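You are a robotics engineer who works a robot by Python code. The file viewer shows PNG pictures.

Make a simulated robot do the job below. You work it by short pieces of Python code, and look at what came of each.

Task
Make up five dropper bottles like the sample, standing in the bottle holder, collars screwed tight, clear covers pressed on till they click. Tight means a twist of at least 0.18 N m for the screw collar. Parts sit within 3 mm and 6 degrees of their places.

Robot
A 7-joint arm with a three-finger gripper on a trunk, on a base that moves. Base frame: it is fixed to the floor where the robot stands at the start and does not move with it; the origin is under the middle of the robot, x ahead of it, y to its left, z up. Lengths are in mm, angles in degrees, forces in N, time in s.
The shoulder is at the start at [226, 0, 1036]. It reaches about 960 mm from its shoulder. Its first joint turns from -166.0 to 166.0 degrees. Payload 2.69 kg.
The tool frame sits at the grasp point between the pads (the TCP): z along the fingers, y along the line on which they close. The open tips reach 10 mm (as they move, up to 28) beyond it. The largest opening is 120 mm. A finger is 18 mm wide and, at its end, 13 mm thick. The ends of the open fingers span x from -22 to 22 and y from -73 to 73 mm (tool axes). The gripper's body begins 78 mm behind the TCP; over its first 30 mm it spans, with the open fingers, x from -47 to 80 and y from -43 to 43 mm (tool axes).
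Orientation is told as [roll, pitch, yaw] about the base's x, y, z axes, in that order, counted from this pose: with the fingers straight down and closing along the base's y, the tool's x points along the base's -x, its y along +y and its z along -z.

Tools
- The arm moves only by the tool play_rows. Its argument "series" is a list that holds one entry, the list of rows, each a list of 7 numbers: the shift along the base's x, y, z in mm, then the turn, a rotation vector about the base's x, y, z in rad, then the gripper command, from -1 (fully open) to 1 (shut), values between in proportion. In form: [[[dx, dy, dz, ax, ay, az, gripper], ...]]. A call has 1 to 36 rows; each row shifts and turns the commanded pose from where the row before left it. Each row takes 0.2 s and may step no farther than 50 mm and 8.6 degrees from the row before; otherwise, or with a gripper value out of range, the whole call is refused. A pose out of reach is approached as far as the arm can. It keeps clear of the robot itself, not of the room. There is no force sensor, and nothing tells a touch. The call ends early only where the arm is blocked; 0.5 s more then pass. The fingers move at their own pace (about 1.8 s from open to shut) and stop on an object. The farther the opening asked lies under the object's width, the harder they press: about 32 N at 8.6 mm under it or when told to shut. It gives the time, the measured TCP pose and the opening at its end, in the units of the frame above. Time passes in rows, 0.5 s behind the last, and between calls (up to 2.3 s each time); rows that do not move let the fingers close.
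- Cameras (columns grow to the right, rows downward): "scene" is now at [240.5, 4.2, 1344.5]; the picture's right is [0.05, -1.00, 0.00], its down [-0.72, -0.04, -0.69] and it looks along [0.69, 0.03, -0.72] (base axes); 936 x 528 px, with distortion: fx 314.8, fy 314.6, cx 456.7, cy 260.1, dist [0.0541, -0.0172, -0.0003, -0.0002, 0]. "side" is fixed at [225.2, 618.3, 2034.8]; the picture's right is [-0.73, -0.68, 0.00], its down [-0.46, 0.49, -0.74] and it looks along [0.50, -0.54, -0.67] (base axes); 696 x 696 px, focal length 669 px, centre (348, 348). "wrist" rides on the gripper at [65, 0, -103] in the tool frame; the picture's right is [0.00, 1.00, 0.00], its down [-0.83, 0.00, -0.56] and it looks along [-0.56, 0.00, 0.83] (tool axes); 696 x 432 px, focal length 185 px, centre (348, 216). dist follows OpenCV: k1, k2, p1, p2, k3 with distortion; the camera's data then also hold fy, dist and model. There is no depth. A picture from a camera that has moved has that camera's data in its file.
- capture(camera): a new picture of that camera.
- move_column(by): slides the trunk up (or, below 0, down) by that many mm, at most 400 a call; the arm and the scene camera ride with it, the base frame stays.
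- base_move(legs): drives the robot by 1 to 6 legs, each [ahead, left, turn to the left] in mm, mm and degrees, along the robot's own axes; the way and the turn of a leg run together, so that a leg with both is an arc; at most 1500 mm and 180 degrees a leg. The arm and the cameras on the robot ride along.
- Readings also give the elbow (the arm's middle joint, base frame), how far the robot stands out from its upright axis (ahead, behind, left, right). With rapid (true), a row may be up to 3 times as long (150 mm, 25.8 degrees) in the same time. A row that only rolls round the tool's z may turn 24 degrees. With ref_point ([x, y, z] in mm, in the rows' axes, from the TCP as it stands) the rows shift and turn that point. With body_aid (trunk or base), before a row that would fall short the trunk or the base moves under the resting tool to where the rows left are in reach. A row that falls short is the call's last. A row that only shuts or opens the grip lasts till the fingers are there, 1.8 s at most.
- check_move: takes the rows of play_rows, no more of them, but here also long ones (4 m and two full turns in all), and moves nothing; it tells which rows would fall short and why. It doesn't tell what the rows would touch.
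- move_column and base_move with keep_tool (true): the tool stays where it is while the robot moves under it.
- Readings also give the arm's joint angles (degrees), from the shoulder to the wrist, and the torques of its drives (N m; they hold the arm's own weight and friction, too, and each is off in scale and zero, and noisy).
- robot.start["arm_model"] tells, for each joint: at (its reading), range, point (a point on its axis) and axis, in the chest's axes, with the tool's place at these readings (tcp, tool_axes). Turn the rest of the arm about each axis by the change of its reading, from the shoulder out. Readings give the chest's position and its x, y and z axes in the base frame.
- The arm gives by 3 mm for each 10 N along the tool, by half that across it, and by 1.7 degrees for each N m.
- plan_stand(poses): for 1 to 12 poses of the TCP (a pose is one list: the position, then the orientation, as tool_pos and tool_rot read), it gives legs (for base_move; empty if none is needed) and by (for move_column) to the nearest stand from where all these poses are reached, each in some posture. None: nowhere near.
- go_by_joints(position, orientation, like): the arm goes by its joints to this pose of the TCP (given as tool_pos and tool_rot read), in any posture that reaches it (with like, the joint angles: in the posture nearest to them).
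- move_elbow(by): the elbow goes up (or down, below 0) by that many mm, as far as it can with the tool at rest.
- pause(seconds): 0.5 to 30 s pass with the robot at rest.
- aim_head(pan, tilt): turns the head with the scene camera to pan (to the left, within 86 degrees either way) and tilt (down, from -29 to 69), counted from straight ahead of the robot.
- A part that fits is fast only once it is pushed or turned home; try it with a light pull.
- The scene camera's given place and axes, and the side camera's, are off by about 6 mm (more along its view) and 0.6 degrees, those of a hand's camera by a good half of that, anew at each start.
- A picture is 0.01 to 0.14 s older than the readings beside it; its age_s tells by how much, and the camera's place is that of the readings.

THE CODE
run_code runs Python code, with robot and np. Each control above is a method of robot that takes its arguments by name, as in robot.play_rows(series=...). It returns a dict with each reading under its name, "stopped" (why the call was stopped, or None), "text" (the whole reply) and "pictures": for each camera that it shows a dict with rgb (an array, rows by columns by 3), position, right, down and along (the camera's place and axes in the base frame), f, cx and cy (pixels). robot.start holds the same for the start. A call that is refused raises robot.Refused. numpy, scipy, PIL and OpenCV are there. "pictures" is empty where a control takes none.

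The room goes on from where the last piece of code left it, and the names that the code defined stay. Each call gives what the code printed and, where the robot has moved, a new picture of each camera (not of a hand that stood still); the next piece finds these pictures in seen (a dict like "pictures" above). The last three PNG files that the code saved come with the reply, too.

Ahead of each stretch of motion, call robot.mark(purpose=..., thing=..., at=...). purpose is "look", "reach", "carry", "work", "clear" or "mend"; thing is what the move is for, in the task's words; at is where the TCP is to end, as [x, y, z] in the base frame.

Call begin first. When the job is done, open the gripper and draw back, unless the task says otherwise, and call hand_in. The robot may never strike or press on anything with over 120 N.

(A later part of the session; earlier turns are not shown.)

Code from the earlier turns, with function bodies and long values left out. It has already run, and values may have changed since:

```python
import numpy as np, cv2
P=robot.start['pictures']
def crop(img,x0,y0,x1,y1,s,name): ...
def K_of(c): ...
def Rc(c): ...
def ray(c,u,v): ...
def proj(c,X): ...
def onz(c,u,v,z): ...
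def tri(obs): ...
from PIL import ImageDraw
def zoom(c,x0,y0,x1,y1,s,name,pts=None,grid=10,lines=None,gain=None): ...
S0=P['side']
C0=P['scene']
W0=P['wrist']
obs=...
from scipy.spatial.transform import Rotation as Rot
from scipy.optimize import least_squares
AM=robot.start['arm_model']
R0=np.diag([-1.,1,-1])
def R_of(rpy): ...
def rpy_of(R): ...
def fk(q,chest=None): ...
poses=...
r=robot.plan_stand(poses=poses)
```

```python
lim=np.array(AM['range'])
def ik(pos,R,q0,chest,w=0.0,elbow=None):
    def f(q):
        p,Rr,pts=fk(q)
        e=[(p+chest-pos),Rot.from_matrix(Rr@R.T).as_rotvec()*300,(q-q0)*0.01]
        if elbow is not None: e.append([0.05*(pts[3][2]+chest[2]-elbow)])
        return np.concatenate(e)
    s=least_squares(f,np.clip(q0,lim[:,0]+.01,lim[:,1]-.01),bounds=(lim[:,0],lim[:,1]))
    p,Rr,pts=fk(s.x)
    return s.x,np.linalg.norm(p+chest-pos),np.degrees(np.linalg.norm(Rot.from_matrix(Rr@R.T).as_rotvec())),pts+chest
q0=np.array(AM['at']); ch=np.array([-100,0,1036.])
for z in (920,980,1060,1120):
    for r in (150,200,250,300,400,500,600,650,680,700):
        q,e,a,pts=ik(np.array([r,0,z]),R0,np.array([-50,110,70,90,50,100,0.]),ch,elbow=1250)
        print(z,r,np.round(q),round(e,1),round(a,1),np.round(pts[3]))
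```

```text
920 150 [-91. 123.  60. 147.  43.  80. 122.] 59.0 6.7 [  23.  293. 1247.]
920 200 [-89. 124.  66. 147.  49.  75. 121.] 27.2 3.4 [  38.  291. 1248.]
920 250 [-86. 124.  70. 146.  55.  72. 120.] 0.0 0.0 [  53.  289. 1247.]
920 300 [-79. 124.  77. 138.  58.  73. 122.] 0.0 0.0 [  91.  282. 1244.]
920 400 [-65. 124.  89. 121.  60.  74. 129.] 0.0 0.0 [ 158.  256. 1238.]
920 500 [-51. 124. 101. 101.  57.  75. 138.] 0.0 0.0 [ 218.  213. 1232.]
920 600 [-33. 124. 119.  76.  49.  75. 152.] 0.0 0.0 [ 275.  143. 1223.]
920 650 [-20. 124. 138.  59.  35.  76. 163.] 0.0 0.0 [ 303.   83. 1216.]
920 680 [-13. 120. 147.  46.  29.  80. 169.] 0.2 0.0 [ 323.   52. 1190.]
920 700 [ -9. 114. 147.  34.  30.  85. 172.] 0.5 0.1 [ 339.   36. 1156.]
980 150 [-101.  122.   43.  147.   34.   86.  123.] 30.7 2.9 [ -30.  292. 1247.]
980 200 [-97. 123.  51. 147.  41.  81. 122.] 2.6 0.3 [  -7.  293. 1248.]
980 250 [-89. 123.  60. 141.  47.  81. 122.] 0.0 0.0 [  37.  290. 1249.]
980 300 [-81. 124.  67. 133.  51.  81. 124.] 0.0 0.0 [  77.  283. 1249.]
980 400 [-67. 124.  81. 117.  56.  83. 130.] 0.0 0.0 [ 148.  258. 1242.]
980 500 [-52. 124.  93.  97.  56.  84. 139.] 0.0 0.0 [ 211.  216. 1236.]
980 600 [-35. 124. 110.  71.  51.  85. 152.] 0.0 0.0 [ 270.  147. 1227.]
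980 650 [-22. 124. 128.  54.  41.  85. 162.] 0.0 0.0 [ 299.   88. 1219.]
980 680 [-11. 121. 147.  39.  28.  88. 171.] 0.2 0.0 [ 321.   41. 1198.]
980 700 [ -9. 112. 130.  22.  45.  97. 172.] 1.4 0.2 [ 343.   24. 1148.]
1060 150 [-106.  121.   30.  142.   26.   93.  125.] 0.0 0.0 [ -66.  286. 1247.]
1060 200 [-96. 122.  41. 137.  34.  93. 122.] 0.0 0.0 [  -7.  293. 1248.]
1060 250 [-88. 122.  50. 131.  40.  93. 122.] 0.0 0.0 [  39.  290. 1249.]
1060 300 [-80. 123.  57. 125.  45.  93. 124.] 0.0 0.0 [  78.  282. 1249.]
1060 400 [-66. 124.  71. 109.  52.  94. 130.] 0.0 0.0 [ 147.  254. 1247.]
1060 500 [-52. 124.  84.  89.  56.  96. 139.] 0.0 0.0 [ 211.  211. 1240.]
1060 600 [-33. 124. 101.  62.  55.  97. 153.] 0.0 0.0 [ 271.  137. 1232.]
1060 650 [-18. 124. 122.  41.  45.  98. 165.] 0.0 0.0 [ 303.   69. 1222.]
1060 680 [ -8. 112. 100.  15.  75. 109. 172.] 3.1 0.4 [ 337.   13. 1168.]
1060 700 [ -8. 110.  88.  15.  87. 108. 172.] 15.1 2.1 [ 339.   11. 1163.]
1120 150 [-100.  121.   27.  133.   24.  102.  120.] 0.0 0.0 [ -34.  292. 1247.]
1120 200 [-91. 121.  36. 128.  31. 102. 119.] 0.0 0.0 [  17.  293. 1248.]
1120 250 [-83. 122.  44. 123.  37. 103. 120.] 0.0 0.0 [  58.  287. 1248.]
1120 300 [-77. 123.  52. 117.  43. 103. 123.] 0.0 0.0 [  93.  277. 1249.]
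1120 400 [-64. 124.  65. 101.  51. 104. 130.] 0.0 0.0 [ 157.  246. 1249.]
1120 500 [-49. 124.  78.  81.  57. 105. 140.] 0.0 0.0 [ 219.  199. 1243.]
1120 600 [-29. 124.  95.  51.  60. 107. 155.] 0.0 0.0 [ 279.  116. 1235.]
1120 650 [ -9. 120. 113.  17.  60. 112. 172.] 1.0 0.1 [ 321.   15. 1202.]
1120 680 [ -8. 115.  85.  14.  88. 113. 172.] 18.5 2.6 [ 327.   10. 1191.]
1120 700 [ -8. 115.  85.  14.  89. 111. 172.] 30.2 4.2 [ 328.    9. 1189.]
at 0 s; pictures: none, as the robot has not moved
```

```python
def adj(c,d):
    # d: 3 shift (camera axes), 3 rot (deg, camera axes)
    R=Rc(c); o=dict(c)
    o['position']=np.array(c['position'])+R.T@d[:3]
    R2=Rot.from_rotvec(np.radians(d[3:6])).as_matrix()@R
    o['right'],o['down'],o['along']=R2; return o
O=[]
for k,(a,b) in obs.items():
    if k in('tbl_nl','samp_bulb'): continue
    O+= [(k,'S',*a),(k,'C',*b)]
O+=[('p5_fl','S',452.2,455.5),('p5_fr','S',460.7,446.0),('p5_nr','S',475.5,454.5),('p5_nl','S',467.2,464.7),
    ('p5_nr','W',380.0,288.3),('p5_nl','W',392.3,287.7),('p5_fl','W',392.5,295.0),('p5_fr','W',380.0,295.6),
    ('p3_nr','W',432.0,285.2),('p3_fl','W',443.2,291.7),
    ('hold_nr','S',487.8,451.5),('hold_nr','W',371.7,284.3),('hold_fr','S',458.7,435.8),('hold_fr','W',373,299.3),
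    ('colE','W',314.7,292.5),('colE','C',691.7,276.2),('tbl_nr','W',286.7,267.7),('tbl_nr','C',757,325)]
names=sorted({o[0] for o in O}); cams0={'S':S0,'C':C0,'W':W0}
X0={n:tri([(cams0[c],u,v) for k,c,u,v in O if k==n])[0] for n in names}
groups=[['B1','B2','B3','B4'],['cov1','cov2','cov3','cov4'],[n for n in names if n[0]=='p' and n[2]=='_']+['hold_farleft','hold_nearleft','hold_nr','hold_fr'],['collarA','colE'],['pip1fl','pip5fl'],['tbl_fl','tbl_nr','hold_nearleft_b']]
def resid(x):
    cams={k:adj(cams0[k],x[6*i:6*i+6]) for i,k in enumerate('SCW')}
    X={n:x[18+3*i:21+3*i] for i,n in enumerate(names)}
    r=[(proj(cams[c],X[k])[0]-[u,v])/0.5 for k,c,u,v in O]
    sg=np.array([4,4,7,.4,.4,.4]*2+[2.5,2.5,4,.25,.25,.25]); r.append(x[:18]/sg)
    for g in groups:
        z=np.array([X[n][2] for n in g]); r.append((z-z.mean())/0.3)
    return np.concatenate(r)
s=least_squares(resid,np.concatenate([np.zeros(18)]+[X0[n] for n in names]),loss='soft_l1')
print(np.round(s.x[:18].reshape(3,6),2))
for i,n in enumerate(names): print(n,np.round(s.x[18+3*i:21+3*i],1))
r=resid(s.x)[:2*len(O)]*0.5; print(np.round(np.abs(r).max(),2),r.std())
S1=adj(S0,s.x[:6]);C1=adj(C0,s.x[6:12]); dS=s.x[:6]; dC=s.x[6:12]
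```

```text
[[-0.29  1.34 -2.55  0.42 -0.14  0.01]
 [ 3.53 -0.3   7.05 -0.41 -0.18  0.28]
 [ 0.53  0.07 -1.65  0.02 -0.04 -0.02]]
B1 [948.6 100.8 960.5]
B2 [944.5 -37.9 960.4]
B3 [744.2 -62.4 960.5]
B4 [1064.6 -208.5  960.4]
colE [ 660.7 -412.5  898.4]
collarA [642.3 248.6 898.4]
cov1 [837.1 -52.1 935.5]
cov2 [ 901.  -121.2  935.5]
cov3 [1034.1   12.8  935.5]
cov4 [962.2 216.8 935.5]
hold_farleft [646.  141.3 905.8]
hold_fr [ 684.2 -235.7  905.8]
hold_nearleft [575.1 133.7 905.8]
hold_nearleft_b [574.6 133.8 879.6]
hold_nr [ 613.1 -243.8  905.7]
p1_fl [631.3 117.9 905.8]
p1_fr [634.   81.3 905.8]
p1_nl [595.1 114.7 905.8]
p1_nr [598.   77.  905.8]
p3_fl [645.9 -32.  905.8]
p3_nr [613.5 -72.1 905.8]
p5_fl [ 662.  -181.3  905.8]
p5_fr [ 664.5 -215.9  905.8]
p5_nl [ 625.4 -184.5  905.8]
p5_nr [ 628.3 -219.   905.8]
pip1fl [764.1 257.9 951.8]
pip5fl [772.4  77.5 951.8]
rack_nl_base [722.6 293.3 883.4]
rack_nr_base [735.   37.7 882.2]
rack_top_fr [794.9  40.1 948.6]
samp_cov [860.8 304.2 994. ]
tbl_fl [1054.7  362.1  879.6]
tbl_nr [ 573.1 -485.6  879.6]
0.82 0.20807103961514106
at 0 s; pictures: none, as the robot has not moved
```

```python
robot.mark(purpose="reach",thing="bottle",at=[744,-62,940])
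r=robot.base_move(legs=[[166,-85,0]])
print(r['text'])
```

```text
time: 1.8
tool_pos: [389.7, -400.5, 1128.9]
tool_rot: [0.0, 0.0, 0.1]
opening: 120.4
joint angles: [25.6, 112.6, 48.6, 113.1, 49.5, 114.3, 23.6]
joint torques: [-0.46, 12.25, -6.8, -5.03, -0.13, 0.15, -0.12]
elbow: [671.8, -248.9, 1196.2]
trunk travel left (down, up): [-613.0, 0.0]
robot x, y, heading: [165.3, -85.0, -0.1]
stands out: [573.0, 306.0, 306.0, 398.0]
chest position: [290.6, -84.9, 1035.3]
chest axes: [[1.0, 0.002, -0.0003], [-0.002, 1.0, 0.0002], [0.0003, -0.0002, 1.0]]
head pan, tilt: [2.9, 46.0]
at 2 s; pictures: scene, wrist, side
```

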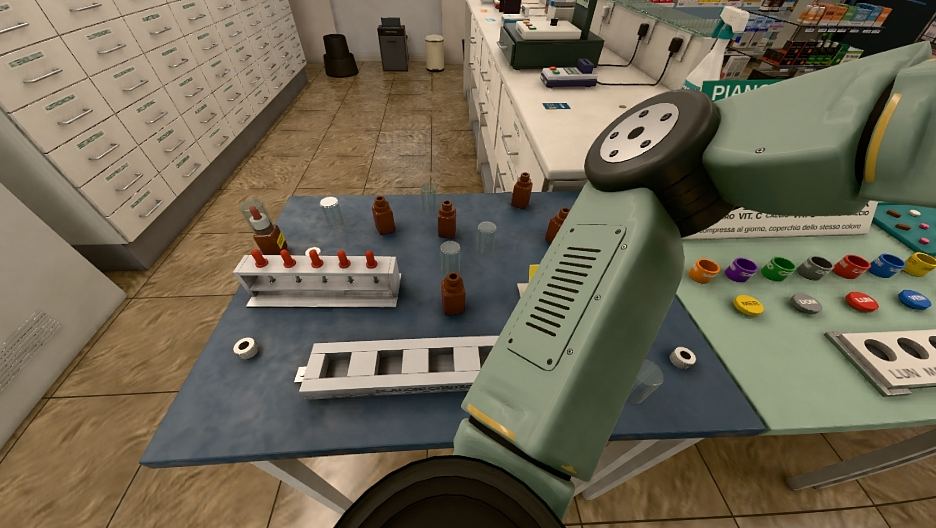

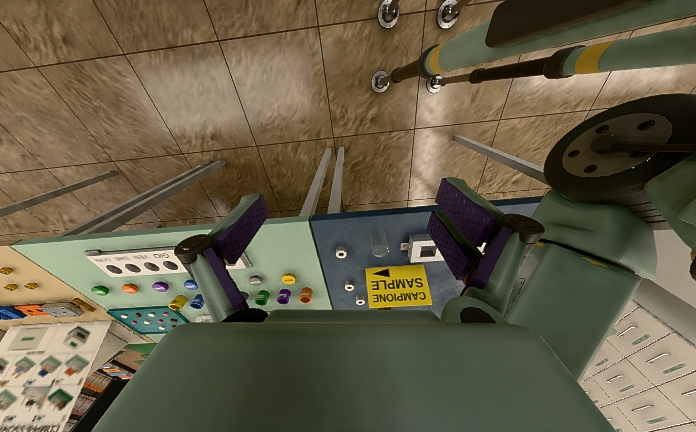

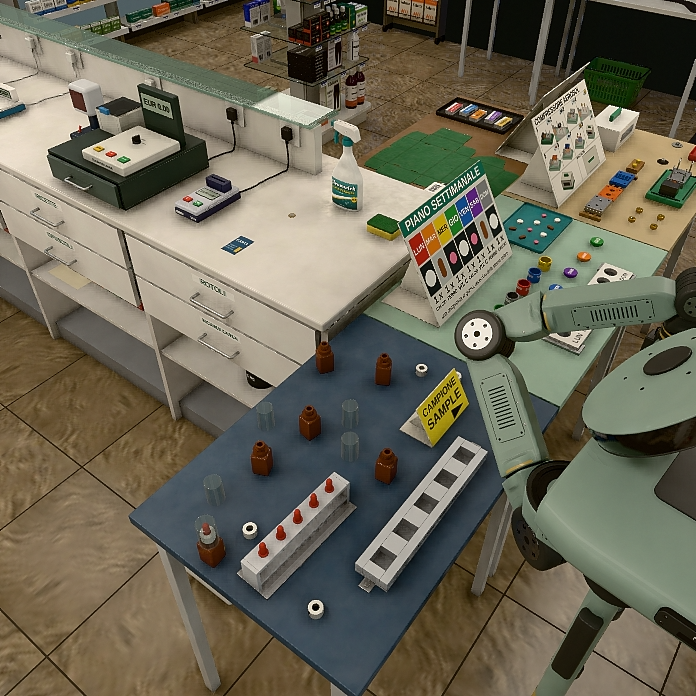

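```python
LOG=[]
def keep(r,pics,tag):
    LOG.append(dict(tag=tag,r={k:v for k,v in r.items() if k not in('pictures','text')},pics=pics,cmd=(CMD['p'].copy(),CMD['R'].copy()) if 'CMD' in globals() else None)); return len(LOG)-1
keep(robot.start,P,'start')
CMD=dict(p=np.array([390.3,-401.2,1129.3]),R=R_of([0,0,0]),yaw=0.0,g=-1.0)
keep(r,dict(seen),'drove')
for n,cs in dict(B1=[(254,473.3),(268.3,475.8)],B2=[(300,433),(309.7,440.5),(320.8,432.5)],B3=[(375.5,478),(388.5,484.3),(397,470.5)],B4=[(316.5,366),(321,373.5),(333.8,370.5)],B5=[(375,384),(389.7,385.5)]).items():
    X=np.array([onz(S1,u,v,880) for u,v in cs]); d=np.diff(X,axis=0)
    print(n,np.round(X[:,:2],1).tolist(),np.round(np.linalg.norm(d,axis=1),1),np.round(np.degrees(np.arctan2(d[:,1],d[:,0]))%90,1))
def g_of(w): return float(np.clip(1-2*w/120.4,-1,1))
def Rz(y): return Rot.from_euler('z',y,degrees=True).as_matrix()@R0
def make_rows(way,start=None):
    # way: list of (pos,yaw,grip,nrows or None); straight pieces
    st=start or CMD
    p=st['p'].copy(); y=st['yaw']; g=st['g']; rows=[]
    for w in way:
        q=np.array(w[0],float); yy=y if w[1] is None else w[1]; gg=g if w[2] is None else w[2]
        d=q-p; n=w[3] if len(w)>3 and w[3] else None
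        if np.linalg.norm(d)<1e-6: nmin=int(np.ceil(abs(yy-y)/23.5))
        else: nmin=max(int(np.ceil(np.linalg.norm(d)/48)),int(np.ceil(abs(yy-y)/8.4)))
        n=max(n or 1,nmin,1)
        for i in range(n): rows.append([*(d/n),0,0,np.radians(yy-y)/n,gg])
        p=q;y=yy;g=gg
    return [[float(a) for a in r_] for r_ in rows],dict(p=p,yaw=y,g=g,R=Rz(y))
def show(r):
    print('t',r['time'],'pos',r['tool_pos'],'rot',r['tool_rot'],'open',r['opening'],'stopped',r['stopped'])
    print('  cmd',np.round(CMD['p'],1),round(CMD['yaw'],1),'err',np.round(np.array(r['tool_pos'])-CMD['p'],1),'q',r['joint angles'],'tq',r['joint torques'],'elb',r['elbow'],'trunk',r['trunk travel left (down, up)'][1])
def play(rows,new,tag=''):
    r=robot.play_rows(series=[rows]); CMD.update(new)
    i=keep(r,r['pictures'],tag); print('#',i,tag,len(rows),'rows',list(r['pictures'].keys())); show(r); return r
def go(way,tag=''):
    rows,new=make_rows(way); return play(rows,new,tag)
rows,new=make_rows([([560,-300,1080],35,g_of(70)),([665,-170,1045],75,None),([744,-62,1020],110,None),([744,-62,945],110,None)])
print(robot.check_move(series=[rows])['text'])
```

```text
B1 [[952.1, 122.8], [925.1, 106.5]] [31.5] [31.]
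B2 [[960.0, -20.6], [928.8, -20.2], [926.9, -53.3]] [31.2 33.2] [89.2 86.7]
B3 [[755.6, -42.9], [725.2, -49.3], [734.9, -88.6]] [31.1 40.5] [11.8 13.8]
B4 [[1084.2, -198.3], [1057.6, -187.1], [1041.9, -215.9]] [28.8 32.8] [67.2 61.4]
B5 [[937.4, -249.9], [908.2, -270.1]] [35.5] [34.7]
every row is in reach
at 2 s; pictures: scene, wrist, side
```

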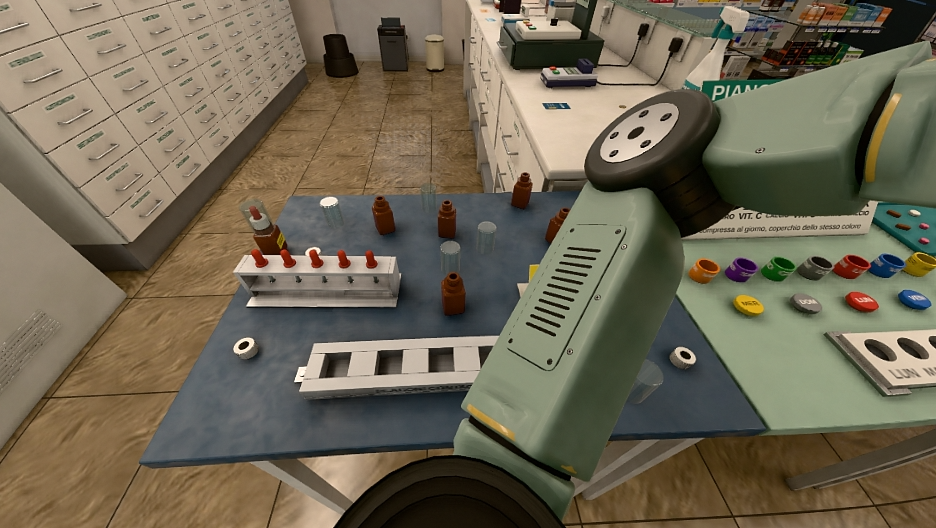

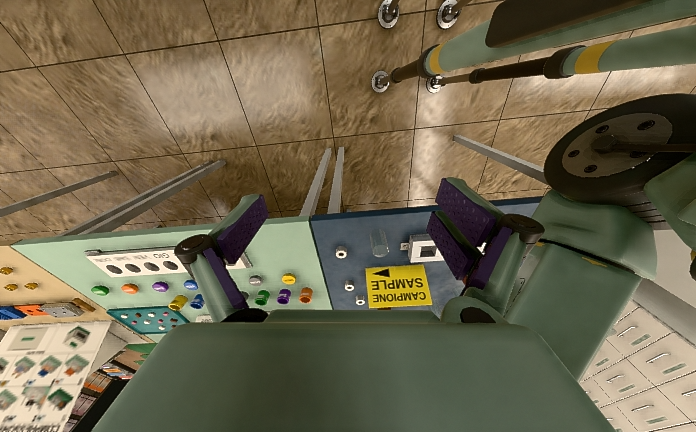

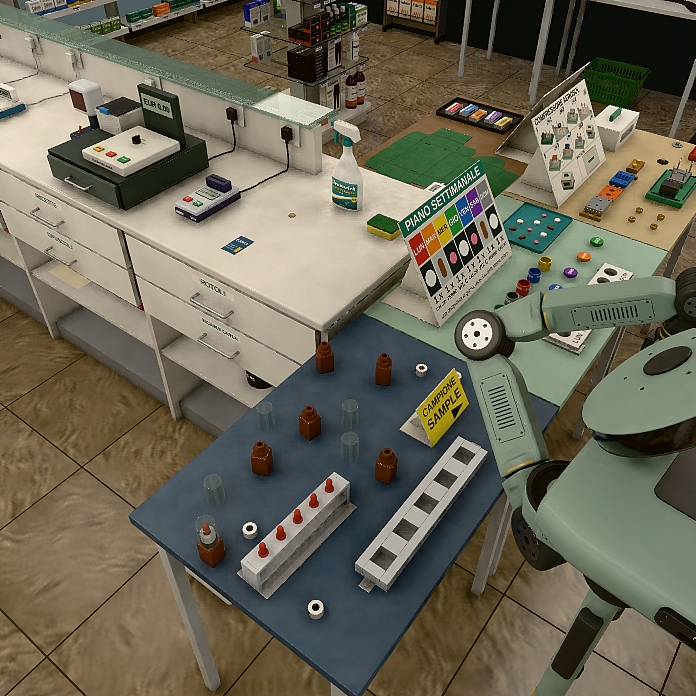

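```python
robot.mark(purpose="reach",thing="bottle",at=[744,-62,940])
r=go([([575,-275,1070],40,g_of(70))],'way1')
r=go([([668,-160,1035],76,None)],'way2')
r=go([([742,-65,1005],103,None)],'aboveB3')
for i,n in zip((2,3,4),'abc'):
    zoom(LOG[i]['pics']['wrist'],0,0,696,340,2,n+'.png',grid=20)
```

```text
# 2 way1 5 rows []
t 3.3 pos [576.0, -274.5, 1070.1] rot [0.1, 0.0, 40.2] open 70.1 stopped None
  cmd [ 575. -275. 1070.] 40 err [1.  0.5 0.1] q [-27.1, 110.0, 48.1, 128.2, 46.7, 106.5, 24.5] tq [0.33, 11.1, -5.96, -5.75, 0.01, 0.11, -0.1] elb [696.5, 45.3, 1181.1] trunk 0.0
# 3 way2 5 rows []
t 4.9 pos [666.4, -158.1, 1035.3] rot [0.0, 0.2, 76.3] open 70.1 stopped None
  cmd [ 668. -160. 1035.] 76 err [-1.6  1.9  0.3] q [-56.5, 107.1, 54.1, 129.9, 52.8, 103.8, 20.1] tq [-0.26, 12.43, -7.35, -4.71, -0.01, 0.22, -0.2] elb [600.5, 179.8, 1162.9] trunk 0.0
# 4 aboveB3 4 rows []
t 6.3 pos [741.8, -64.6, 1004.7] rot [0.3, 0.2, 103.3] open 70.1 stopped None
  cmd [ 742.  -65. 1005.] 103 err [-0.2  0.4 -0.3] q [-69.8, 107.3, 64.6, 122.6, 61.0, 100.5, 17.2] tq [0.13, 13.25, -8.19, -3.76, -0.04, 0.02, -0.17] elb [538.6, 222.8, 1159.5] trunk 0.0
Traceback (most recent call last):
  File "code10", line 7, in <module>
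    zoom(LOG[i]['pics']['wrist'],0,0,696,340,2,n+'.png',grid=20)
         ~~~~~~~~~~~~~~^^^^^^^^^
KeyError: 'wrist'
at 6 s; pictures: scene, wrist, side
```

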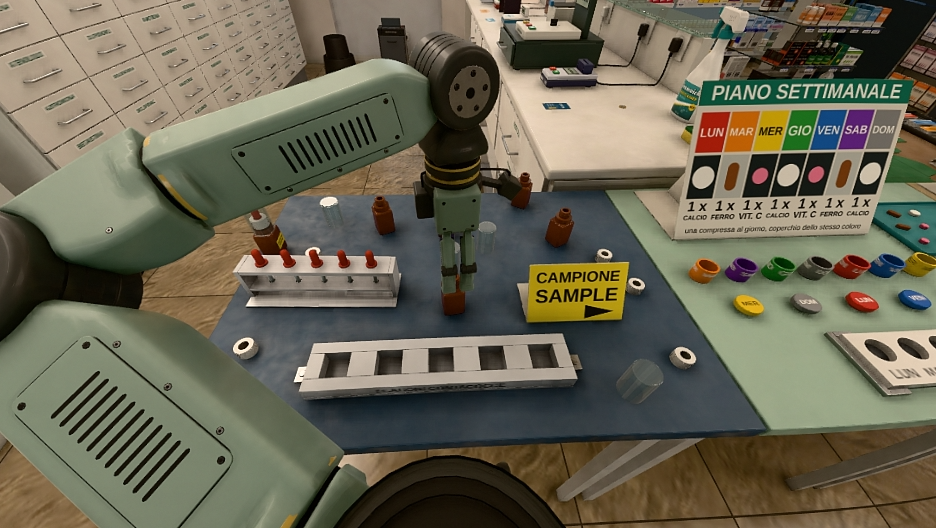

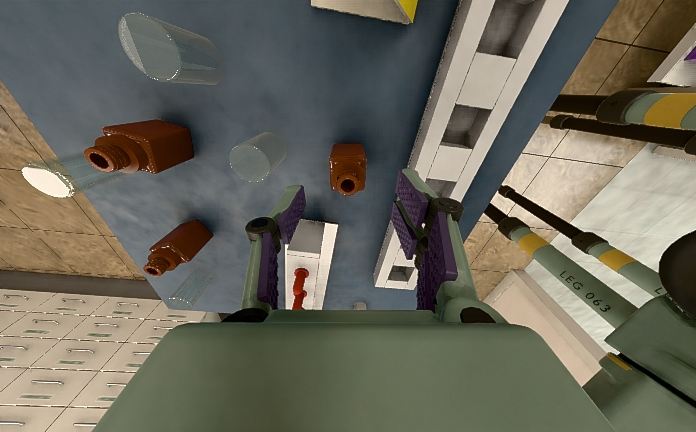

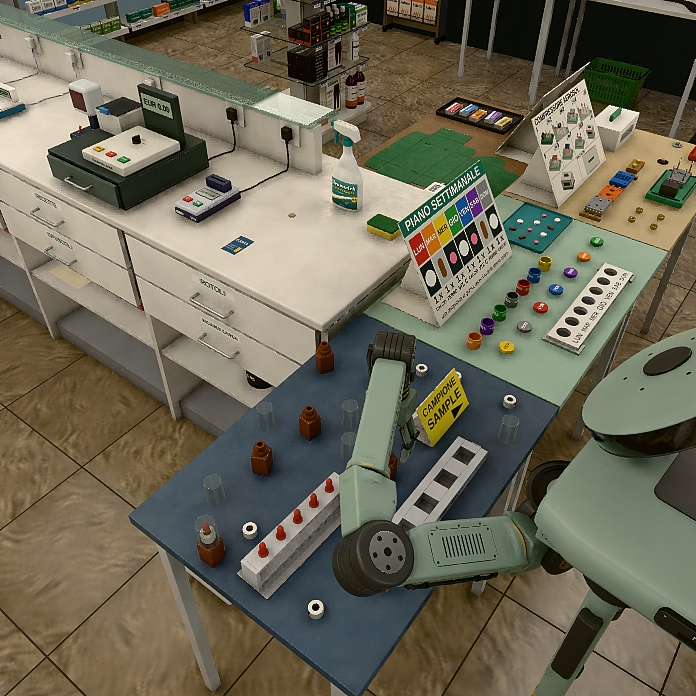

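```python
def caps(names=('wrist','scene','side')):
    out={}
    for n in names:
        rr=robot.capture(camera=n); out[n]=rr['pictures'][n]
    return out,rr
def play(rows,new,tag='',cams=('wrist','scene','side')):
    r=robot.play_rows(series=[rows]); CMD.update(new)
    pics={}; r2=r
    if cams: pics,r2=caps(cams)
    i=keep(r,pics,tag); LOG[i]['r2']={k:v for k,v in r2.items() if k not in('pictures','text')}
    print('#',i,tag,len(rows),'rows'); show(r)
    if cams and 'tool_pos' in r2: print('  r2',r2['time'],r2['tool_pos'],r2['tool_rot'],r2['opening'])
    return r
def go(way,tag='',cams=('wrist','scene','side')):
    rows,new=make_rows(way); return play(rows,new,tag,cams)
LOG[4]['pics']=dict(seen)
pics,rr=caps(); print(rr['text']); print({k:v for k,v in pics['wrist'].items() if k!='rgb'}); print({k:v for k,v in seen['wrist'].items() if k!='rgb'})
W=seen['wrist']
zoom(W,230,120,470,320,6,'a.png',gain=0.75)
zoom(W,400,0,590,200,6,'b.png')
zoom(seen['scene'],400,170,540,330,7,'c.png')
```

```text
taken
{'position': array([ 758. , -127.4, 1107.7]), 'right': array([-0.972 , -0.2351,  0.0057]), 'down': array([-0.1929,  0.8106,  0.5529]), 'along': array([-0.1345,  0.5363, -0.8332]), 'f': 184.8, 'cx': 348.0, 'cy': 216.0, 'age_s': 0.03}
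{'position': array([ 758. , -127.4, 1107.7]), 'right': array([-0.972 , -0.2351,  0.0057]), 'down': array([-0.1929,  0.8106,  0.5529]), 'along': array([-0.1345,  0.5363, -0.8332]), 'f': 184.8, 'cx': 348.0, 'cy': 216.0, 'age_s': 0.03}
at 6 s; pictures: a.png, b.png, c.png
```

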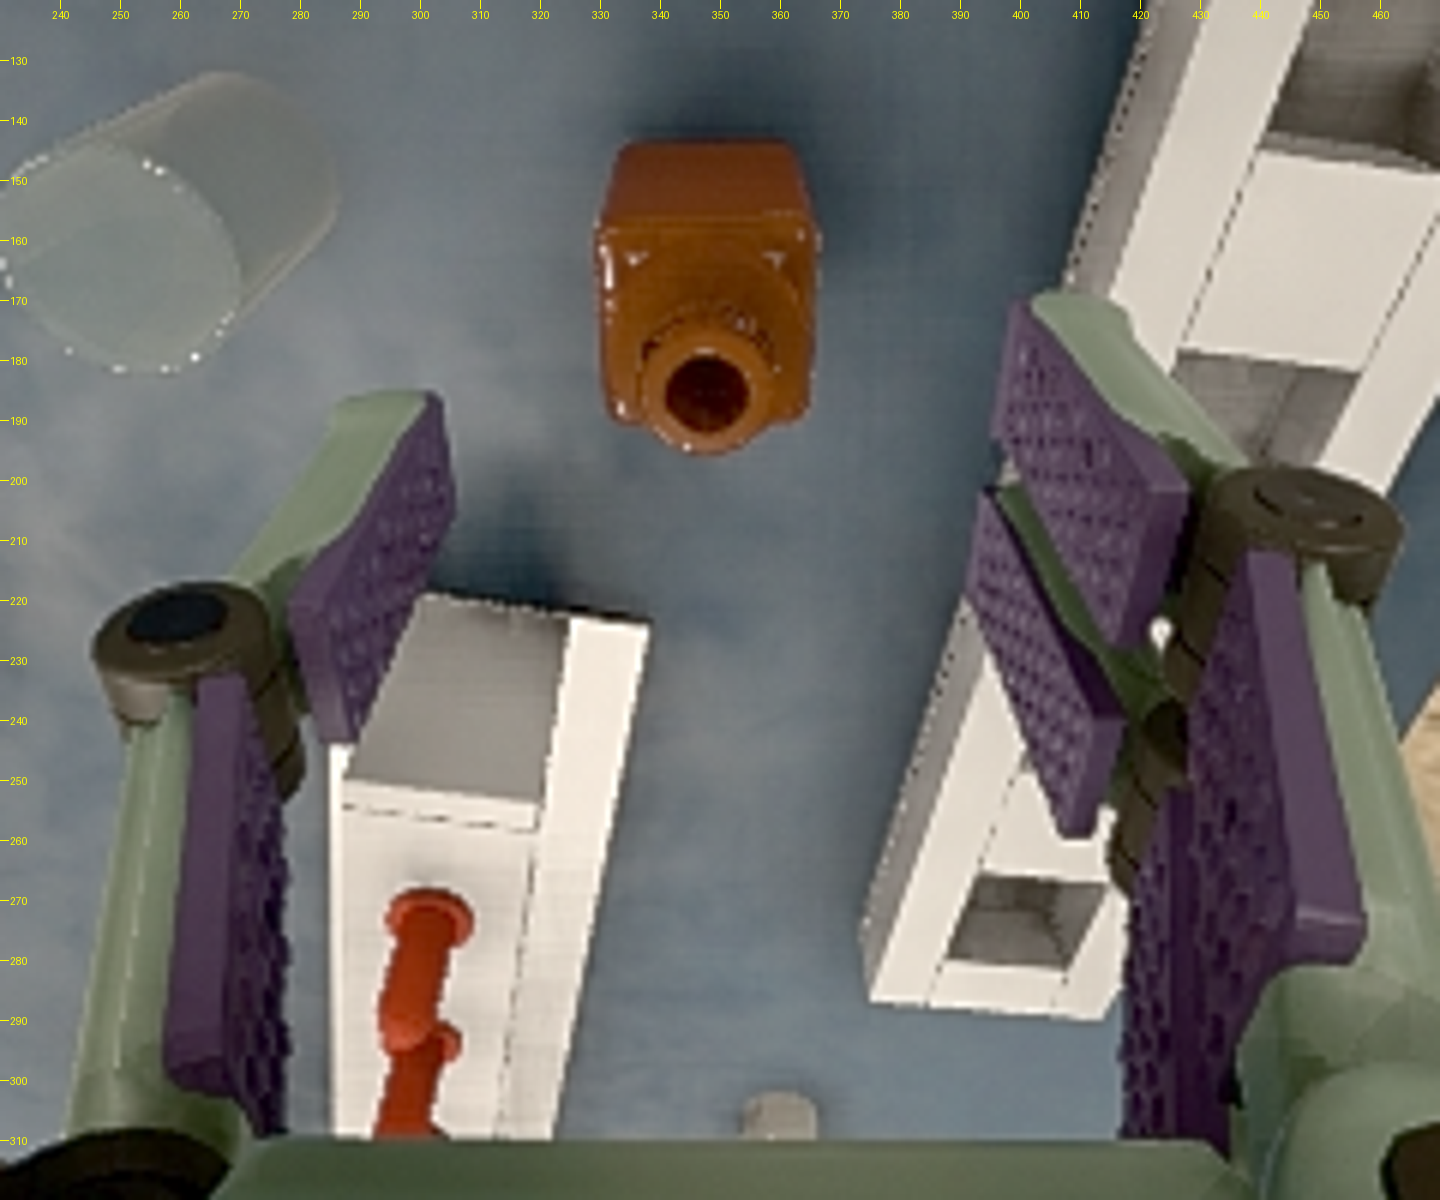

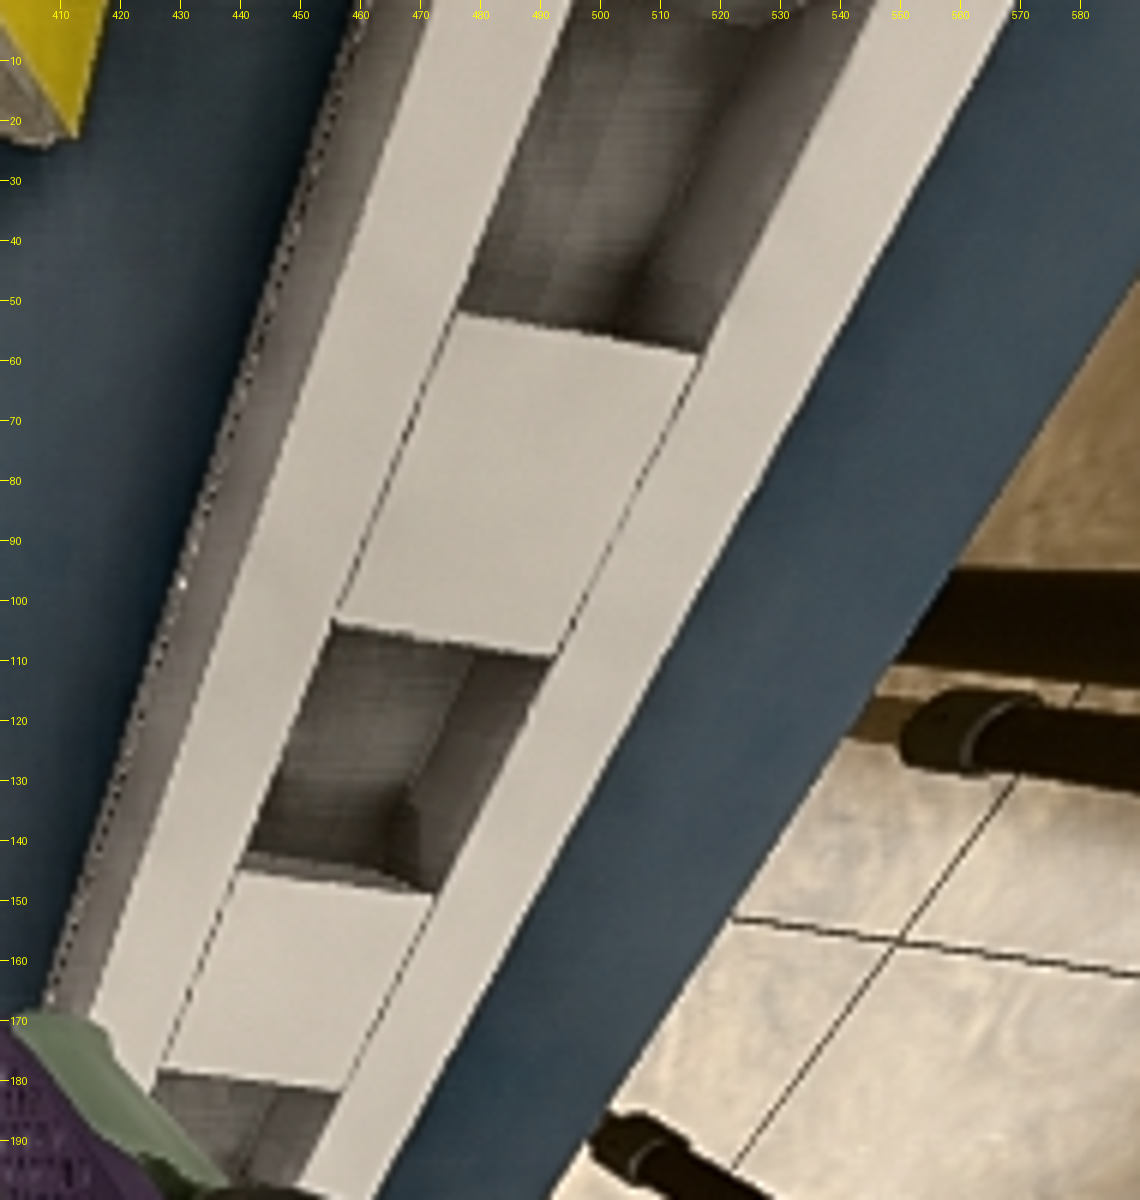

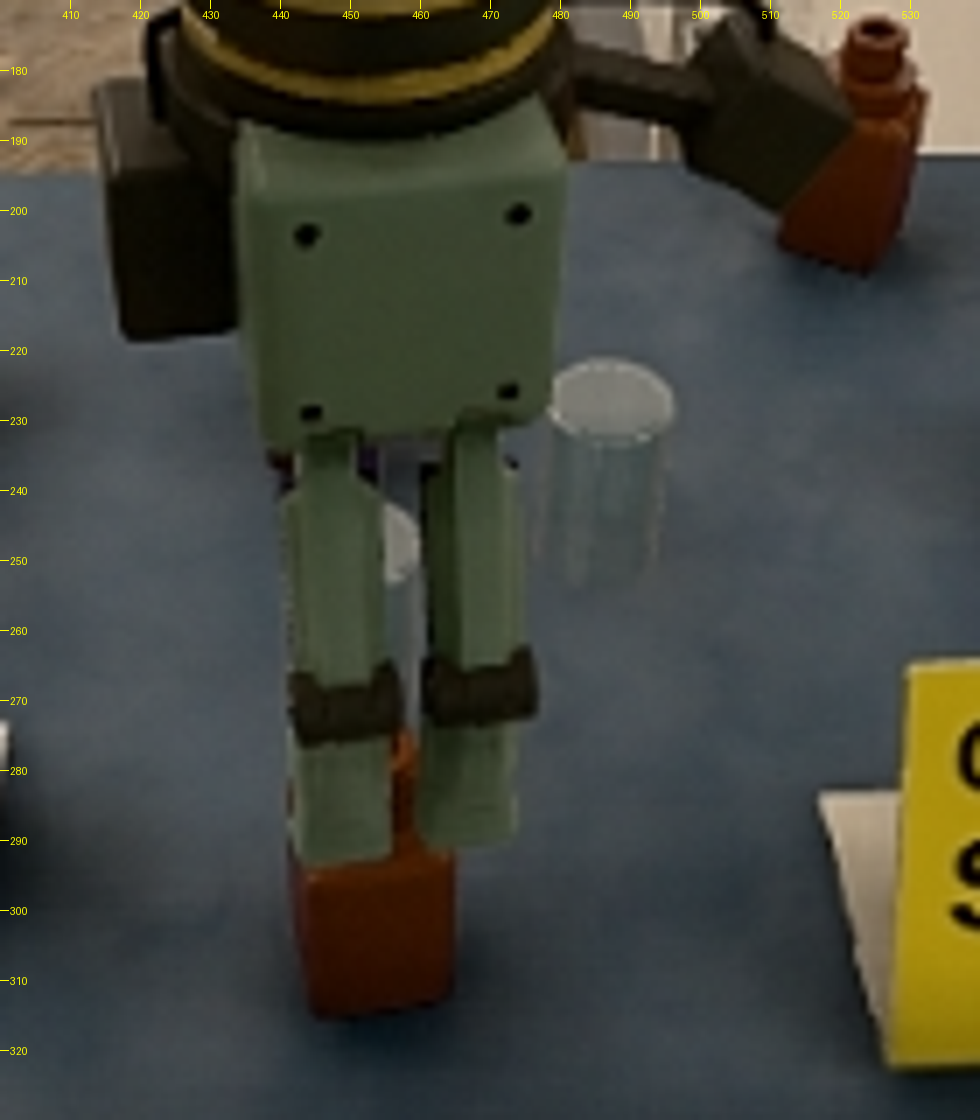

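```python
from scipy.ndimage import map_coordinates
from scipy.spatial import ConvexHull
PR={}; PV={}   # prior (mean,sigma), value
def par(n,m,s): 
    PR[n]=(float(m),float(s)); PV[n]=float(m)
for t,sg,d0 in (('S',[4,4,7,.4,.4,.4],dS),('C',[4,4,7,.4,.4,.4],dC),('W',[2.5,2.5,4,.25,.25,.25],np.zeros(6))):
    for i in range(6): par(f'{t}{i}',0,sg[i]); PV[f'{t}{i}']=d0[i]
VIEWS={}
def addview(vid,c,typ,r=None,sp=0.7,sr=0.13):
    v=dict(c=c,typ=typ)
    if typ=='W':
        v['tp']=np.array(r['tool_pos'],float); v['tR']=R_of(r['tool_rot'])
    else: v['tp']=np.array(c['position'],float)
    if typ!='S':
        for i in range(6): par(f'{vid}_{i}',0,sp if i<3 else sr)
    VIEWS[vid]=v
def vnoise(vid,p):
    d=np.array([p[f'{vid}_{i}'] for i in range(6)]); return d[:3],Rot.from_rotvec(np.radians(d[3:])).as_matrix()
def cam(vid,p=None):
    p=p or PV; v=VIEWS[vid]; t=v['typ']
    c=adj(v['c'],np.array([p[f'{t}{i}'] for i in range(6)]))
    if t!='S':
        dt,dR=vnoise(vid,p); c['position']=v['tp']+dt+dR@(c['position']-v['tp'])
        for k in('right','down','along'): c[k]=dR@c[k]
    return c
def toolpose(vid,p=None):
    p=p or PV; v=VIEWS[vid]; dt,dR=vnoise(vid,p); return v['tp']+dt,dR@v['tR']
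def rz2(a): a=np.radians(a); return np.array([[np.cos(a),-np.sin(a),0],[np.sin(a),np.cos(a),0],[0,0,1]])
def circ(r,z,n=32): a=np.arange(n)*2*np.pi/n; return np.c_[r*np.cos(a),r*np.sin(a),np.full(n,z)]
def sq(a,b,z): return np.array([[a,b,z],[-a,b,z],[-a,-b,z],[a,-b,z]],float)
def rsq(a,rr,z):
    out=[]
    for k,(sx,sy) in enumerate([(1,1),(-1,1),(-1,-1),(1,-1)]):
        for t in np.radians(k*90+np.array([0,22.5,45,67.5,90])): out.append([sx*(a-rr)+rr*np.cos(t),sy*(a-rr)+rr*np.sin(t),z])
    return np.array(out)
par('zt',880,10)
for n,m,s in (('hx',629.7,20),('hy',-52,20),('hyaw',5.8,5),('hz',25.8,5),('pitch',75,3),('pw',18,3),('hL',190,10),('hW',36,5),
              ('ba',16.5,3),('bh',56,6),('bz',80,6),('bm',5.8,2),('bn',9.3,2),('br',2.5,0.01)): par(n,m,s)
def pocket(i,p=None):
    p=p or PV; return np.array([p['hx'],p['hy'],p['zt']+p['hz']])+rz2(p['hyaw'])@np.array([0,(3-i)*p['pitch'],0])
def place(X,p,o): return X@rz2(p.get(o+'a',0)).T+np.array([p[o+'x'],p[o+'y'],p['zt']+p.get(o+'z',0)])
def body_pts(p):
    a=p['ba'];rr=p['br'];L=[]
    for t in np.radians([0,45,90]):
        k=rr*(1-np.cos(t)); L+= [rsq(a-k,max(rr-k,0.01),rr-rr*np.sin(t)),rsq(a-k,max(rr-k,0.01),p['bh']-rr+rr*np.sin(t))]
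    return np.vstack(L+[circ(p['bn'],p['bz'])])
def MODEL(key,p,vid=None):
    k=key[0]
    if k=='pocket': return sq(p['pw'],p['pw'],0)@rz2(p['hyaw']).T+pocket(key[1],p)
    if k=='hold': return sq(p['hW'],p['hL'],0)@rz2(p['hyaw']).T+pocket(3,p)
    if k=='pt': return np.array([[p[key[1]+a] for a in 'xyz']])
    if k=='toolpt':
        tp,tR=toolpose(vid,p); return (tp+tR@np.array(key[1](p)))[None]
    X=SHAPES[k](p); o=key[1]
    if o.startswith('H'):   # held in the hand: pose in the tool frame (z up = -tool z)
        tp,tR=toolpose(vid,p)
        Rl=Rot.from_rotvec(np.radians([p.get(o+'u',0),p.get(o+'v',0),0])).as_matrix()@rz2(p.get(o+'a',0))
        piv=np.array([0,0,HPIV.get(o,0)])
        Xl=(X-piv)@Rl.T+piv+np.array([p[o+'x'],p[o+'y'],p[o+'z']])
        return Xl@(tR@R0).T+tp
    return place(X,p,o)
HPIV={}
SHAPES=dict(mouth=lambda p:circ(p['bm'],p['bz']),body=lambda p:body_pts(p)[:-32],neck=lambda p:circ(p['bn'],p['bz']))
MEAS=[]
def chan(img,kind):
    f=img.astype(float)
    if kind=='lum': return f.mean(2)
    if kind=='red': return f[...,0]
    if kind=='rb': return f[...,0]-f[...,2]
    if kind=='rg': return f[...,0]-f[...,1]
    if kind=='blue': return f[...,2]
def samp(im,P2): return map_coordinates(im,[P2[...,1]-.5,P2[...,0]-.5],order=1,mode='nearest')
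def colat(img,q): return np.array([samp(img[...,k].astype(float),np.array([q]))[0] for k in range(3)])
def measure(vid,key,kind,sign,R=3,thr=8,hull=False,step=3.0,test=None,sig=0.5,keepif=None,margin=2.0):
    # sign +1: channel is higher inside the outline
    global MEAS
    MEAS=[m for m in MEAS if not(m['vid']==vid and m['key']==key)]
    c=cam(vid); X=MODEL(key,PV,vid)
    if ((X-c['position'])@c['along']).min()<10: return 0
    U=proj(c,X); img=c['rgb']; im=chan(img,kind); H,Wd=im.shape; imf=[img[...,k].astype(float) for k in range(3)]
    idx=list(ConvexHull(U).vertices) if hull else list(range(len(U))); cen=U[idx].mean(0)
    I=[];J=[];T=[];M=[];N=[]; acc=0; ss=np.arange(-R-1.5,R+1.51,0.25)
    for a,b in zip(idx,idx[1:]+idx[:1]):
        d=U[b]-U[a]; L=np.linalg.norm(d)
        if L<1e-6 or L>2000: continue
        tt=d/L; n=np.array([tt[1],-tt[0]]); n*=np.sign(n@(U[a]-cen))
        if L>2*step: ts=np.linspace(margin/L,1-margin/L,max(2,int(L/step)))
        else:
            acc+=L
            if acc<step*0.6: continue
            acc=0; ts=[0.5]
        for t in ts:
            # point on the 3D segment
            q=proj(c,X[a]+(X[b]-X[a])*t)[0]
            if not(4<q[0]<Wd-4 and 4<q[1]<H-4): continue
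            if keepif is not None and not keepif(X[a]+(X[b]-X[a])*t,q,n): continue
            pr=np.mean([samp(im,q+ss[:,None]*n+k*tt) for k in(-0.7,0,0.7)],0)
            g=-sign*(pr[6:]-pr[:-6])/1.5; sg=ss[3:-3]
            k=np.argmax(g)
            if k<2 or k>len(g)-3 or g[k]<thr: continue
            lo=k;hi=k
            while lo>0 and g[lo-1]>0.5*g[k] and k-lo<6: lo-=1
            while hi<len(g)-1 and g[hi+1]>0.5*g[k] and hi-k<6: hi+=1
            w=g[lo:hi+1]-0.5*g[k]; m=q+n*(w@sg[lo:hi+1]/w.sum())
            if test is not None:
                ci=np.array([samp(f,(m-1.8*n)[None])[0] for f in imf]); co=np.array([samp(f,(m+1.8*n)[None])[0] for f in imf])
                if not test(ci,co): continue
            I.append(a);J.append(b);T.append(t);M.append(m);N.append(n)
    if I: MEAS.append(dict(vid=vid,key=key,I=np.array(I),J=np.array(J),T=np.array(T)[:,None],M=np.array(M),N=np.array(N),sig=sig))
    return len(I)
def addpt(vid,key,u,v,sig=0.5):
    global MEAS
    MEAS=[m for m in MEAS if not(m['vid']==vid and m['key']==key)]
    MEAS.append(dict(vid=vid,key=key,I=np.array([0,0]),J=np.array([0,0]),T=np.zeros((2,1)),M=np.array([[u,v]]*2),N=np.eye(2),sig=sig))
class Track(dict):
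    def __init__(s,*a): super().__init__(*a); s.used=set()
    def __getitem__(s,k): s.used.add(k); return dict.__getitem__(s,k)
    def get(s,k,d=None):
        if k in s: s.used.add(k)
        return dict.get(s,k,d)
def mres(m,p,c=None):
    c=c or cam(m['vid'],p); X=MODEL(m['key'],p,m['vid']); Q=X[m['I']]*(1-m['T'])+X[m['J']]*m['T']
    return ((proj(c,Q)-m['M'])*m['N']).sum(1)
COV={}
def solve(meas=None,free=None,iters=6,verbose=True):
    meas=meas if meas is not None else MEAS; deps=[]
    for m in meas:
        t=Track(PV); mres(m,t); deps.append([k for k in t.used if free is None or k in free])
    names=sorted(set(k for d in deps for k in d)); ix={k:i for i,k in enumerate(names)}
    for it in range(iters):
        A=np.diag([1/PR[k][1]**2 for k in names]); b=np.array([(PR[k][0]-PV[k])/PR[k][1]**2 for k in names]); allr=[]
        camc={}
        def getc(vid,k):
            t=VIEWS[vid]['typ']
            if k is not None and not(k.startswith(vid+'_') or (k[0]==t and len(k)==2 and k[1].isdigit())): k=None
            if (vid,k) not in camc: camc[(vid,k)]=cam(vid,PV if k is None else {**PV,k:PV[k]+1e-3})
            return camc[(vid,k)]
        for m,d in zip(meas,deps):
            r=mres(m,PV,getc(m['vid'],None)); allr.append(r)
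            if not d: continue
            Jm=[]
            for k in d:
                c_=getc(m['vid'],k); o=PV[k]; PV[k]=o+1e-3; Jm.append((mres(m,PV,c_)-r)/1e-3); PV[k]=o
            Jm=np.array(Jm).T
            sc=2.0 if it<2 else 0.6
            w=1/(1+(r/sc)**2)/m['sig']**2/max(1,len(r)/16)
            ii=[ix[k] for k in d]; A[np.ix_(ii,ii)]+=Jm.T@(Jm*w[:,None]); b[ii]-=Jm.T@(w*r)
        dx=np.linalg.solve(A,b)
        for k,v in zip(names,dx): PV[k]+=v
    sd=np.sqrt(np.diag(np.linalg.inv(A))); COV.update(dict(zip(names,sd)))
    r=np.concatenate(allr)
    if verbose: print('n',len(r),'median',round(np.median(np.abs(r)),3),'>1px',int((np.abs(r)>1).sum()),'step',round(np.abs(dx).max(),3))
def pv(*ns): print('  '.join(f'{n}={PV[n]:.2f}({COV.get(n,np.nan):.2f})' for n in ns))
def overlay(vid,box,s,name,keys=(),gain=None,hullkeys=('body',)):
    c=cam(vid); im=zoom(c,*box,s,None,gain=gain); d=ImageDraw.Draw(im); x0=max(0,int(box[0]));y0=max(0,int(box[1]))
    ks=[m['key'] for m in MEAS if m['vid']==vid]+list(keys)
    for key in ks:
        U=proj(c,MODEL(key,PV,vid))
        if len(U)==1: X,Y=(U[0]-[x0,y0])*s; d.ellipse([X-3,Y-3,X+3,Y+3],outline=(0,255,0)); continue
        if key[0] in HULL: U=U[ConvexHull(U).vertices]
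        d.line([tuple(q) for q in (np.vstack([U,U[:1]])-[x0,y0])*s],fill=(0,255,0))
    for m in MEAS:
        if m['vid']==vid:
            for q,r_ in zip((m['M']-[x0,y0])*s,mres(m,PV)): d.rectangle([q[0]-1,q[1]-1,q[0]+1,q[1]+1],fill=(0,0,255) if abs(r_)<0.7 else (255,0,255))
    if name: im.save(name)
    return im
HULL={'body'}
addview('s0',S0,'S'); addview('c0',C0,'C',sp=1.0); addview('w0',W0,'W',LOG[0]['r'])
addview('w1',LOG[1]['pics']['wrist'],'W',LOG[1]['r'])
addview('c1',LOG[1]['pics']['scene'],'C',sp=1.0); addview('c4',LOG[4]['pics']['scene'],'C',sp=1.0); addview('w4',LOG[4]['pics']['wrist'],'W',LOG[4]['r'])
for o,(x,y,a) in dict(B1=(948.6,100.8,31),B2=(944.5,-37.9,88),B3=(744.2,-62.4,13),B4=(1064.6,-208.5,64),B5=(932,-274,35)).items():
    par(o+'x',x,30);par(o+'y',y,30);par(o+'a',a,20)
overlay('w4',(0,0,696,330),2,'a.png',keys=[('pocket',i) for i in range(1,6)]+[('hold',)]+[(k,b) for k in('body','mouth') for b in('B1','B2','B3')])
overlay('c4',(220,160,720,420),3,'b.png',keys=[('pocket',i) for i in range(1,6)]+[('hold',)]+[(k,b) for k in('body','mouth') for b in('B1','B2','B3','B4','B5')])
print(LOG[1]['pics']['scene']['position'],LOG[4]['pics']['scene']['position'],LOG[1]['pics']['scene']['along'],LOG[4]['pics']['scene']['along'])
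```

```text
[ 405.1  -80.4 1344.4] [ 405.3  -80.5 1343.8] [ 0.6934  0.0363 -0.7196] [ 0.6938  0.0361 -0.7193]
at 6 s; pictures: a.png, b.png
```

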